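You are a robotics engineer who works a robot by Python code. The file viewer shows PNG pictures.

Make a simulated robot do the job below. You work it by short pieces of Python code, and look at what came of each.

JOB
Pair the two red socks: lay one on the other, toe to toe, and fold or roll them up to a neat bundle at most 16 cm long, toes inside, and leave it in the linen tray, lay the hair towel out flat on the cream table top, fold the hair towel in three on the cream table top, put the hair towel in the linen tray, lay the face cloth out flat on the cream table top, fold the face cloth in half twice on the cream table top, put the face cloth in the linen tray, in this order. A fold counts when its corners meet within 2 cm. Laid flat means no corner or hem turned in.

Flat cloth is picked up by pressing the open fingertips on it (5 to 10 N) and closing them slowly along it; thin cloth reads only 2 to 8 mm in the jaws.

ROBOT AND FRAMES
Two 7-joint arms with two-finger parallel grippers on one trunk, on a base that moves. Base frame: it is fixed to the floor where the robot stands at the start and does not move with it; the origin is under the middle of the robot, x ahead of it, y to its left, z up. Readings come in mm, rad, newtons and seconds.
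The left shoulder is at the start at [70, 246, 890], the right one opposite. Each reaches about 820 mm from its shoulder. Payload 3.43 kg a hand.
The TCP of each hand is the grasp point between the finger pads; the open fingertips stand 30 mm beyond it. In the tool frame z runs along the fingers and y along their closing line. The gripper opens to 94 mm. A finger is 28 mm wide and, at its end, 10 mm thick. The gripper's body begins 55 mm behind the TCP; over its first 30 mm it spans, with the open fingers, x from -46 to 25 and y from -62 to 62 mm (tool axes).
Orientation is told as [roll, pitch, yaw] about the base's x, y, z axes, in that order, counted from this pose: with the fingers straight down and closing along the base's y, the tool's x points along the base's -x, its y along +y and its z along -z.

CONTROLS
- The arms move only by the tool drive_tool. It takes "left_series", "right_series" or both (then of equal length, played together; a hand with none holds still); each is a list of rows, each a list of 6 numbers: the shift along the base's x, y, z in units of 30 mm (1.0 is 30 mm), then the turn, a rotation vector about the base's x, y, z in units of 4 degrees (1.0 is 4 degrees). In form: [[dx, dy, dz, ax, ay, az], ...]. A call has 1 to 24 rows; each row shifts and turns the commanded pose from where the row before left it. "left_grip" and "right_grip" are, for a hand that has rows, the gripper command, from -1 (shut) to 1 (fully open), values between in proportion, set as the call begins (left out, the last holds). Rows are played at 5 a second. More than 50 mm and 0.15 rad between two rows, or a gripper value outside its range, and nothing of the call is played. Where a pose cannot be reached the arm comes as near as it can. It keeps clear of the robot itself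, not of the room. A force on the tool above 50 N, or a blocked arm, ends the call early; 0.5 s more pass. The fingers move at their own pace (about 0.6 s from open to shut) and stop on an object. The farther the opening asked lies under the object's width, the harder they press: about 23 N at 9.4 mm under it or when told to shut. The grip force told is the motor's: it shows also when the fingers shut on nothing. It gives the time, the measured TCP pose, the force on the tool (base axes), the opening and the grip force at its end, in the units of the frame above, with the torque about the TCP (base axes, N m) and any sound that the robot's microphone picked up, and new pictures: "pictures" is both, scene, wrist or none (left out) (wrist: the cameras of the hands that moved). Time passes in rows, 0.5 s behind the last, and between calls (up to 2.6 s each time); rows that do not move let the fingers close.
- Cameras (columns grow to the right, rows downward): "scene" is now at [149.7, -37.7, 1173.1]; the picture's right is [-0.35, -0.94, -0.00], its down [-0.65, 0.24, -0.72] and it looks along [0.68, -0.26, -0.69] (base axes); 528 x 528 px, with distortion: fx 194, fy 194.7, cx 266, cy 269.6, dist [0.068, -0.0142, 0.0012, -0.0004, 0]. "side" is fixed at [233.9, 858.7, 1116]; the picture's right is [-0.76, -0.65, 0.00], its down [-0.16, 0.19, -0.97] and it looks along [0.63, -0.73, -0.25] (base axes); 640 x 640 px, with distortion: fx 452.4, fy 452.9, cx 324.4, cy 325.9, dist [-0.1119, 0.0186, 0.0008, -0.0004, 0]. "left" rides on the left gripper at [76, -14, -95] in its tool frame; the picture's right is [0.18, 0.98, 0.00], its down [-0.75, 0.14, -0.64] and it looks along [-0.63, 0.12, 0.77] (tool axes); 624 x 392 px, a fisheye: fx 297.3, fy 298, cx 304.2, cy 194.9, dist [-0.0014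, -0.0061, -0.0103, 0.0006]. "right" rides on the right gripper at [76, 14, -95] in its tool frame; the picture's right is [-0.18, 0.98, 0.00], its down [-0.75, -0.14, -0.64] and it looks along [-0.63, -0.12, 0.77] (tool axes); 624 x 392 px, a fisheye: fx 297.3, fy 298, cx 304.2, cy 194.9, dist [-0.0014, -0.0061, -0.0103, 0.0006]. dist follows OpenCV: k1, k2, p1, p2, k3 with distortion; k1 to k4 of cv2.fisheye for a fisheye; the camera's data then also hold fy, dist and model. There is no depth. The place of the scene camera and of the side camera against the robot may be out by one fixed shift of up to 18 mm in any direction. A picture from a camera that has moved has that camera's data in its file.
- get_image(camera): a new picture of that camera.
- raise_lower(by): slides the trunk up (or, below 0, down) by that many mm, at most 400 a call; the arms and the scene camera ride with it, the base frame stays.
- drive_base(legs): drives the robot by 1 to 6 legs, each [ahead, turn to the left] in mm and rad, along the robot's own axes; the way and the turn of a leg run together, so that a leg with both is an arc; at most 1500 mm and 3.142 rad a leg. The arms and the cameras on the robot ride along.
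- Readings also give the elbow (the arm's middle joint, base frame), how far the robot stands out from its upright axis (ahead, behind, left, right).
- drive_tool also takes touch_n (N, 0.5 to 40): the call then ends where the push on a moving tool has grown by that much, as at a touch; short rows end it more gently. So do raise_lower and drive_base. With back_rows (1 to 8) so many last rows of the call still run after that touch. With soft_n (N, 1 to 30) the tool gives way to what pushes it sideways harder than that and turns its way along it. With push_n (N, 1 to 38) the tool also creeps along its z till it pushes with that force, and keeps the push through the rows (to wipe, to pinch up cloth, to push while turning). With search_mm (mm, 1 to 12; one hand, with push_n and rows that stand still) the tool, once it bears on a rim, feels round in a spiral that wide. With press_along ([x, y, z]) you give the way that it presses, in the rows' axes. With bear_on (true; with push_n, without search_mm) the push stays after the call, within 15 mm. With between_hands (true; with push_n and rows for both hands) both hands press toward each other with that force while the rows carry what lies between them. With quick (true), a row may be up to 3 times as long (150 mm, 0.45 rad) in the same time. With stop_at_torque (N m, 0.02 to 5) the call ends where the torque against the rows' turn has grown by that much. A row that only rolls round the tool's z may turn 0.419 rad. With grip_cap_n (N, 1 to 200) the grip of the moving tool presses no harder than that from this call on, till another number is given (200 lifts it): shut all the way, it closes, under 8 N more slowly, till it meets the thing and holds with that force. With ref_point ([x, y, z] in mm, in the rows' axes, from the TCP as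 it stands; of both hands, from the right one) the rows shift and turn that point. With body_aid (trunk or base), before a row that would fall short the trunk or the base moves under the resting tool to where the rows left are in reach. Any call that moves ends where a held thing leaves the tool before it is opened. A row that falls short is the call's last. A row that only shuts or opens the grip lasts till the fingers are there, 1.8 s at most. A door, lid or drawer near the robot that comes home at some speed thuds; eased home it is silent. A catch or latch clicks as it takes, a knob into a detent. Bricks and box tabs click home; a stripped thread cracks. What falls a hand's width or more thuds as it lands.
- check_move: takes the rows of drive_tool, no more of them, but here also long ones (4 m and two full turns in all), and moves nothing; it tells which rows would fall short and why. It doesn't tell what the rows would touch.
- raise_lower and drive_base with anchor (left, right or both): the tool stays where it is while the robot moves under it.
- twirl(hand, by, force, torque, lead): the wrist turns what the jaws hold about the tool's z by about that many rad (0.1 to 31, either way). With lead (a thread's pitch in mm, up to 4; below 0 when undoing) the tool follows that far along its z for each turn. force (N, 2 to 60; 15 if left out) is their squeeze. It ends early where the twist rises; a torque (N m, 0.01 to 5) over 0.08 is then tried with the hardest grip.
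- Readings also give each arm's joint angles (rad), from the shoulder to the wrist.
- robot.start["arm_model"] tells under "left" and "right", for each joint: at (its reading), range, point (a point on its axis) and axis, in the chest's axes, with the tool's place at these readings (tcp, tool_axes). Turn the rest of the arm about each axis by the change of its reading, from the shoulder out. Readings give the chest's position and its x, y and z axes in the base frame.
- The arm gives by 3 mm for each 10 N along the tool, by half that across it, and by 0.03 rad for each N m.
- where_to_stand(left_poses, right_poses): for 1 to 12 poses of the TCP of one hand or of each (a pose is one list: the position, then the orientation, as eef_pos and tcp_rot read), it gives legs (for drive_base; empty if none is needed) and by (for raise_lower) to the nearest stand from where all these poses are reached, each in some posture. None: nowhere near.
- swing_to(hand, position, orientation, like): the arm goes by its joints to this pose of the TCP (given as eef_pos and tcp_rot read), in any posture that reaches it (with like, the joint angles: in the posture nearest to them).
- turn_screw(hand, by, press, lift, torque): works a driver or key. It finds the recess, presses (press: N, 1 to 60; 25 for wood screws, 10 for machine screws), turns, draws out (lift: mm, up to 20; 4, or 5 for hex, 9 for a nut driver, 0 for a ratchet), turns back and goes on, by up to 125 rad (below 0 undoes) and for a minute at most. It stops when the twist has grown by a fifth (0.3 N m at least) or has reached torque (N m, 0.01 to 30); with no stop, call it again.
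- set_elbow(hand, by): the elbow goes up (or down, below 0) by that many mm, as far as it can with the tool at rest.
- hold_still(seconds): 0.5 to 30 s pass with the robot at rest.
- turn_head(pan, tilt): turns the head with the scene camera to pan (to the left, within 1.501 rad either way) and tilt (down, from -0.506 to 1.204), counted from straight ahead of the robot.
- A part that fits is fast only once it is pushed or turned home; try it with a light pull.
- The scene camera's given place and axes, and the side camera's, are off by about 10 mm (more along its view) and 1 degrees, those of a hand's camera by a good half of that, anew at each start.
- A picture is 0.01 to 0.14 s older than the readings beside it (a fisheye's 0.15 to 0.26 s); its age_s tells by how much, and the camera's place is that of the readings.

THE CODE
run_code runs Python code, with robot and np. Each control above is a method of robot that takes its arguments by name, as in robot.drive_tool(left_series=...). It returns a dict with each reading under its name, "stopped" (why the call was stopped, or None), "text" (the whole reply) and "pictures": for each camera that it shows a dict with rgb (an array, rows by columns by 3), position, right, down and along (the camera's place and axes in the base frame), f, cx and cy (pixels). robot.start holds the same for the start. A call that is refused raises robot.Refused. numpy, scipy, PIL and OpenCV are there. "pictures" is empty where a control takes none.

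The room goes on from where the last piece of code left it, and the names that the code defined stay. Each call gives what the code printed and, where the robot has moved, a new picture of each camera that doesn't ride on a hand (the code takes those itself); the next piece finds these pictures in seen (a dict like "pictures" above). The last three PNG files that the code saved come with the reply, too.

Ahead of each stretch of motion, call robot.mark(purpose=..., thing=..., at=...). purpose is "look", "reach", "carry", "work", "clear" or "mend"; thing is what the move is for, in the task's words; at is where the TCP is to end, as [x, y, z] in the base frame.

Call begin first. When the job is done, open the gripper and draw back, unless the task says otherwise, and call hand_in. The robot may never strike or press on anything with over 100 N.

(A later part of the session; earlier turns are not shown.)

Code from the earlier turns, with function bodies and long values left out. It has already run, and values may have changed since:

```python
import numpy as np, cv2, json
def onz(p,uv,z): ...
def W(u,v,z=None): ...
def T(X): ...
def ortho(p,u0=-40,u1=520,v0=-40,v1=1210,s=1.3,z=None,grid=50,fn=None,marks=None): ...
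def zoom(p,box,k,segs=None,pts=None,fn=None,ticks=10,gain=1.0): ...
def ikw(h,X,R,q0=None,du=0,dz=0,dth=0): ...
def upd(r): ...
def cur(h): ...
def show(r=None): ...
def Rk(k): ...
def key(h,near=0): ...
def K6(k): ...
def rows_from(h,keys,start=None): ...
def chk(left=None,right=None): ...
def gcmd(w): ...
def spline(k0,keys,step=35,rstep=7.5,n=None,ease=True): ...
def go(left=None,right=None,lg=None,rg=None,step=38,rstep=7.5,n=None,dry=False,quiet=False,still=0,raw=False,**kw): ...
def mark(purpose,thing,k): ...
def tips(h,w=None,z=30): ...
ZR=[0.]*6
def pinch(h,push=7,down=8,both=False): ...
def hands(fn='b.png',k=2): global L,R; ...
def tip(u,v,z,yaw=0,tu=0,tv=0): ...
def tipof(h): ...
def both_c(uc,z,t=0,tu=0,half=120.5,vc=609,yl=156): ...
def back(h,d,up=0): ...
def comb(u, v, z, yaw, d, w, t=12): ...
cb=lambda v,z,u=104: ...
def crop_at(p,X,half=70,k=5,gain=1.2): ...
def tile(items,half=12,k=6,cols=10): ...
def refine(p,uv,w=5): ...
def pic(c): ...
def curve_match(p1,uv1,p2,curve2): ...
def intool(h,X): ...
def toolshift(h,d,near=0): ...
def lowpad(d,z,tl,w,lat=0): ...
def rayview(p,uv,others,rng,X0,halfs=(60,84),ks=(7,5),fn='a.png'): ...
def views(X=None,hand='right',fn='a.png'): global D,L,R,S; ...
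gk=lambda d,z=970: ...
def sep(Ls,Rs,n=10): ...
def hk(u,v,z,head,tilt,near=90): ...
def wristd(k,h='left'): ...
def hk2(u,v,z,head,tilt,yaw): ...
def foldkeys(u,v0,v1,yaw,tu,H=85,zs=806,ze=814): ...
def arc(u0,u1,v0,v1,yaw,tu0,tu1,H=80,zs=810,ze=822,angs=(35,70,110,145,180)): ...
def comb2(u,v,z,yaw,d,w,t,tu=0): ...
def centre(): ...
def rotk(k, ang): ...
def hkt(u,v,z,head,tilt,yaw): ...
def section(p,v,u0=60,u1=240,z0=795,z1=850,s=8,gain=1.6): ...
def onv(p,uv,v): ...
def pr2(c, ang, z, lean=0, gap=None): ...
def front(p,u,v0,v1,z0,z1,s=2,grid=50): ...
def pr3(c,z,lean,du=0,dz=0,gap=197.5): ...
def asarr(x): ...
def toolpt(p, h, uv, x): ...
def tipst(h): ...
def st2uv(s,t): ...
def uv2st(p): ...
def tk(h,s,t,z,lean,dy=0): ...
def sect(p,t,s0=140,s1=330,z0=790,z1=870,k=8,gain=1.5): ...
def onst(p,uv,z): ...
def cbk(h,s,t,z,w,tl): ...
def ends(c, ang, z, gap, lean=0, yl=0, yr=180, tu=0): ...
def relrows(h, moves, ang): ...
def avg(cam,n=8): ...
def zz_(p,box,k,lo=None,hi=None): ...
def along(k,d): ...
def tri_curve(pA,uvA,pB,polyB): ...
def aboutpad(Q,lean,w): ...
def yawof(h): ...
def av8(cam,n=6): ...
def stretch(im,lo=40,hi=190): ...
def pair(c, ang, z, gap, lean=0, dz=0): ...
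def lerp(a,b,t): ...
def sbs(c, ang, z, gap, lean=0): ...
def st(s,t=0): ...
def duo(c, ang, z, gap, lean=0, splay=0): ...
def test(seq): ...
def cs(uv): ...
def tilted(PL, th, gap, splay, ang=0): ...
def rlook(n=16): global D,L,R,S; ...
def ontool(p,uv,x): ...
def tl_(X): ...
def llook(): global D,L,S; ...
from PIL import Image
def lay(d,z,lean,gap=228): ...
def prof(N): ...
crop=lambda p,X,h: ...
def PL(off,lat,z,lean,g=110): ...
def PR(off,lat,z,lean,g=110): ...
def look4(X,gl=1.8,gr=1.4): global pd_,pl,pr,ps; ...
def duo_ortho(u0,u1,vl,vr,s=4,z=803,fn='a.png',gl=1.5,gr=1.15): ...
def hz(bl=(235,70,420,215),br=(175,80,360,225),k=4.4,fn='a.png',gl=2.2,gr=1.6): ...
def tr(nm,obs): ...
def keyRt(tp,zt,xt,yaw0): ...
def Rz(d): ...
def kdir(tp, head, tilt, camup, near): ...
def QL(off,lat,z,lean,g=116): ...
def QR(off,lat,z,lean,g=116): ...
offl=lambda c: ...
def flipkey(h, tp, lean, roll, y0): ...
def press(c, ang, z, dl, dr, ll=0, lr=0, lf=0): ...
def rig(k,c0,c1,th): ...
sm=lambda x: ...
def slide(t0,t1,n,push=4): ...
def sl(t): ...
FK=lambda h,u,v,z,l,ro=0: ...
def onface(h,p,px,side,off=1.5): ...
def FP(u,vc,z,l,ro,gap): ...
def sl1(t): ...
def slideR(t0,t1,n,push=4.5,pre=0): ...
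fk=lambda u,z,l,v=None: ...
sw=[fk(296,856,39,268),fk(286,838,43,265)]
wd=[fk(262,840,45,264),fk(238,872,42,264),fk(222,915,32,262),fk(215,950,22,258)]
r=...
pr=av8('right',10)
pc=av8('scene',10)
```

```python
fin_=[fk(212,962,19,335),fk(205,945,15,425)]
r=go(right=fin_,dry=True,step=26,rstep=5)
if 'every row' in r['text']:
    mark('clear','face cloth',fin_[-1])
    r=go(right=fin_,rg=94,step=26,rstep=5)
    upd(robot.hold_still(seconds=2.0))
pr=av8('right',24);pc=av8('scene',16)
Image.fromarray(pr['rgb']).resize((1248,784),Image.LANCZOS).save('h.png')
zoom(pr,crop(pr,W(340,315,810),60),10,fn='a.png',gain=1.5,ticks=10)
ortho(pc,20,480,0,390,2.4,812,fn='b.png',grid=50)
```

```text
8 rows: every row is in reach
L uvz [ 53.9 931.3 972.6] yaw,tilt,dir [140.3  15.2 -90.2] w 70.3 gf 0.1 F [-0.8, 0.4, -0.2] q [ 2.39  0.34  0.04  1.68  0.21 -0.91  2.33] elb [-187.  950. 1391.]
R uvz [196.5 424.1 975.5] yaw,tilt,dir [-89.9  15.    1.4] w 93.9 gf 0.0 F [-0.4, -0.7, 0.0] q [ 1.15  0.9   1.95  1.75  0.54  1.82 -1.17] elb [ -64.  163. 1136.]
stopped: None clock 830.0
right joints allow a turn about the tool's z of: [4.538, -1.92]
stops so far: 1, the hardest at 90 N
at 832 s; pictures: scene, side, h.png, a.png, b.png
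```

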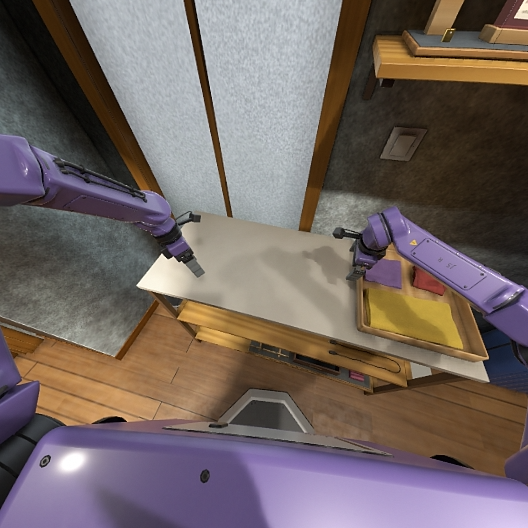

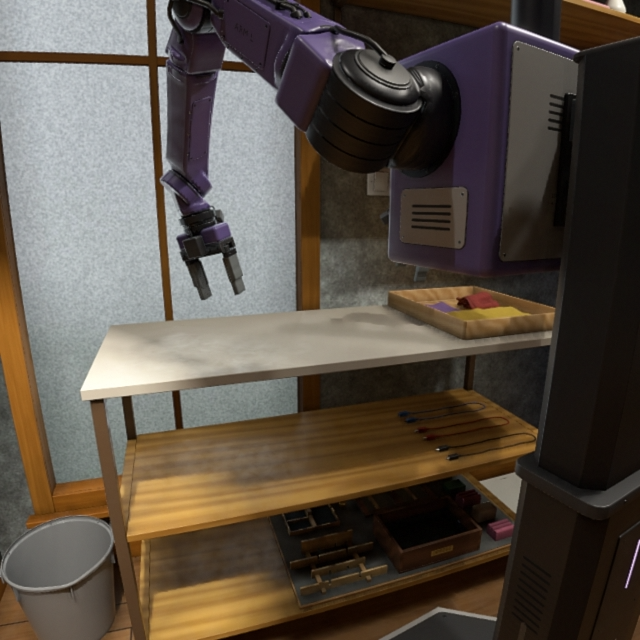

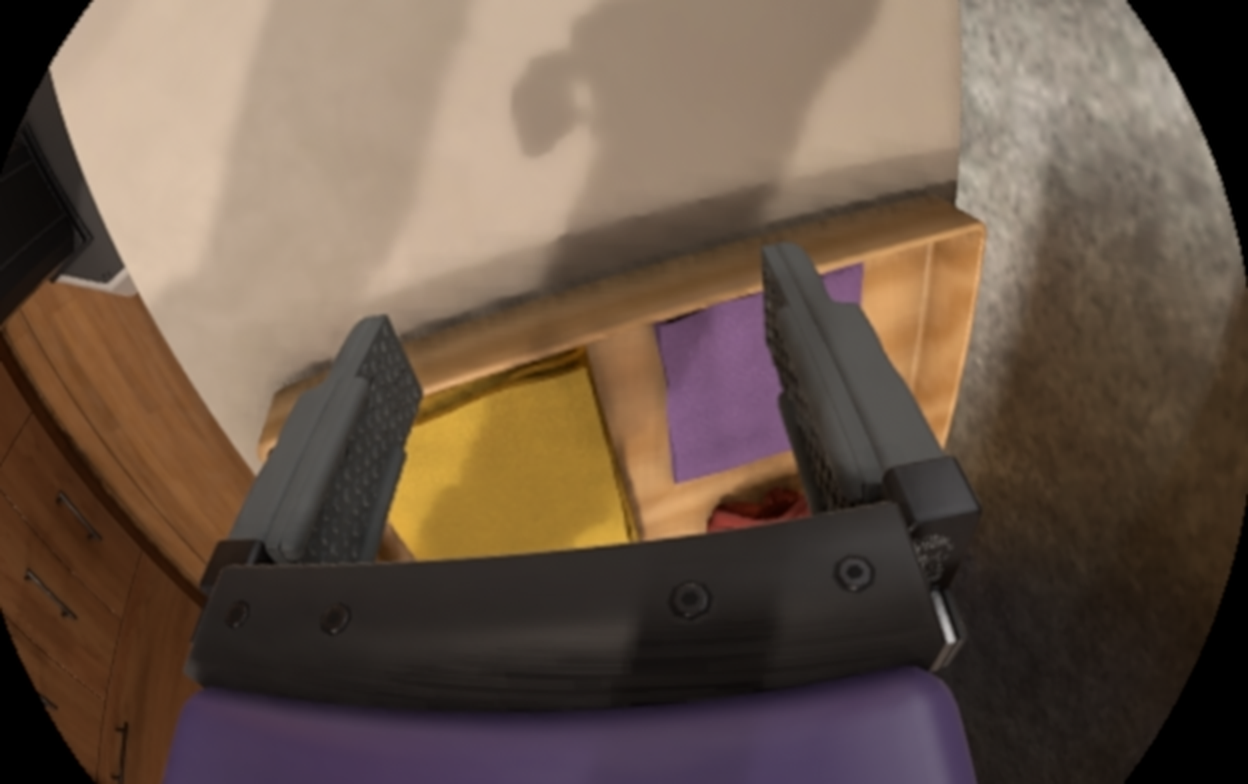

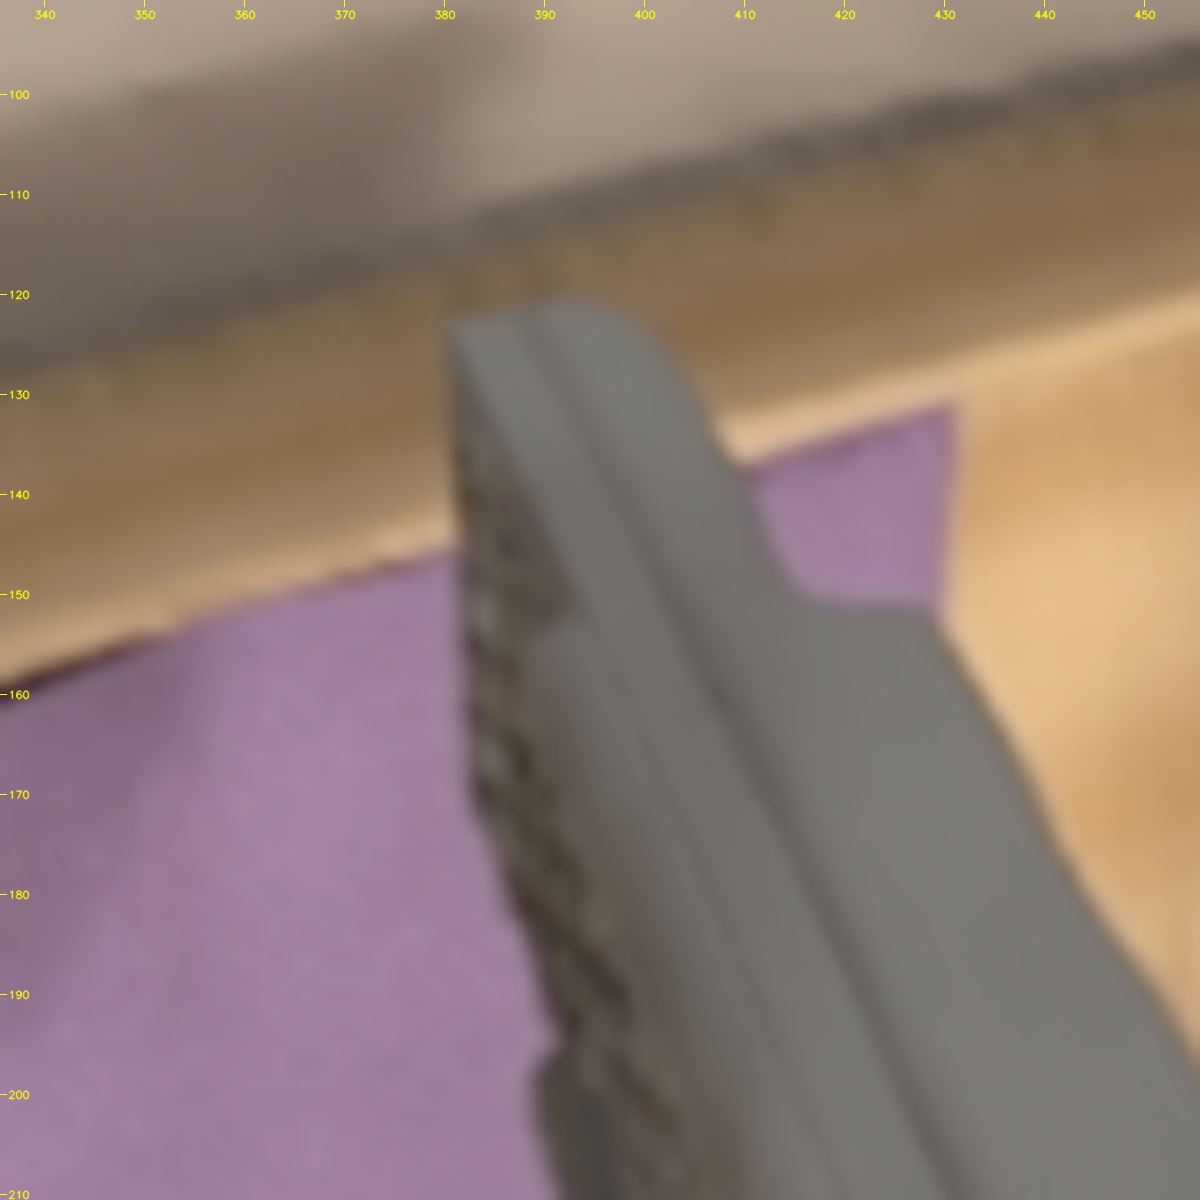

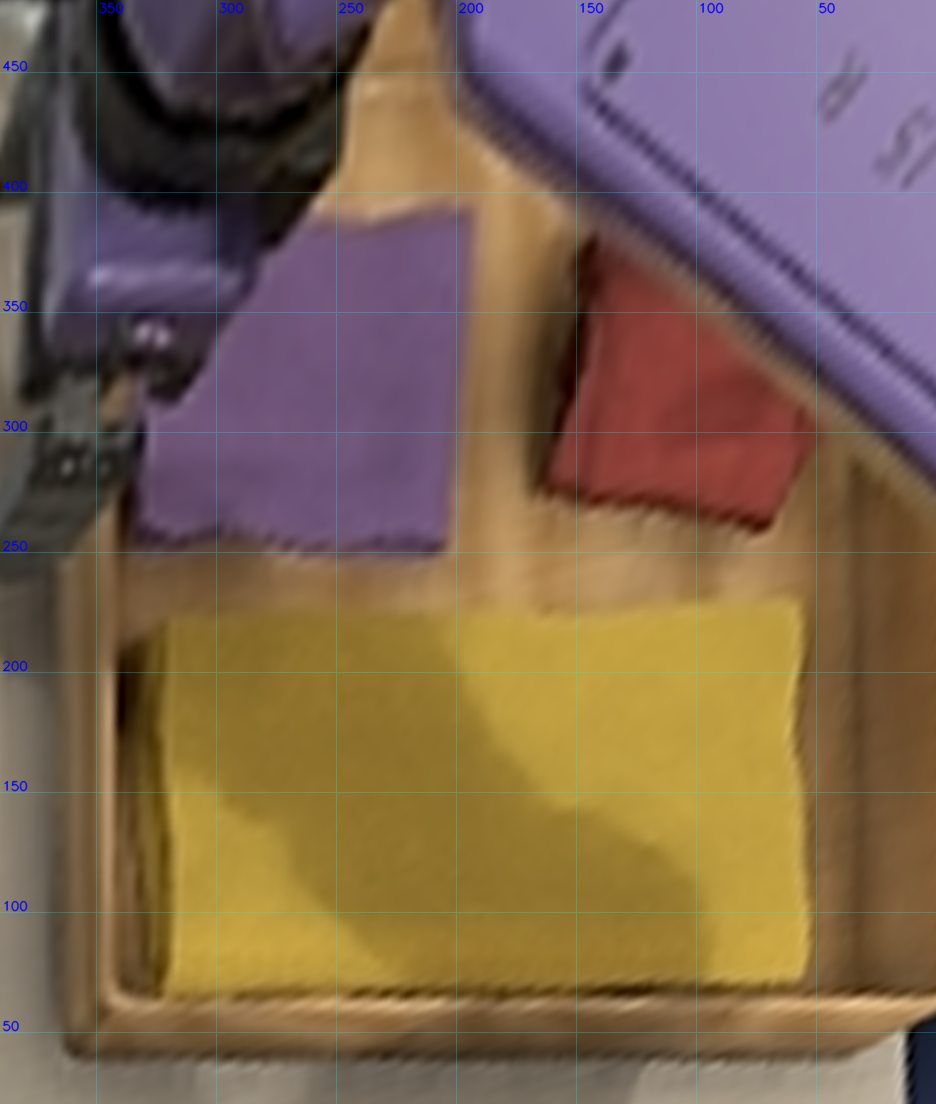

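Request:
hand_in()

```text
Handed in.
```

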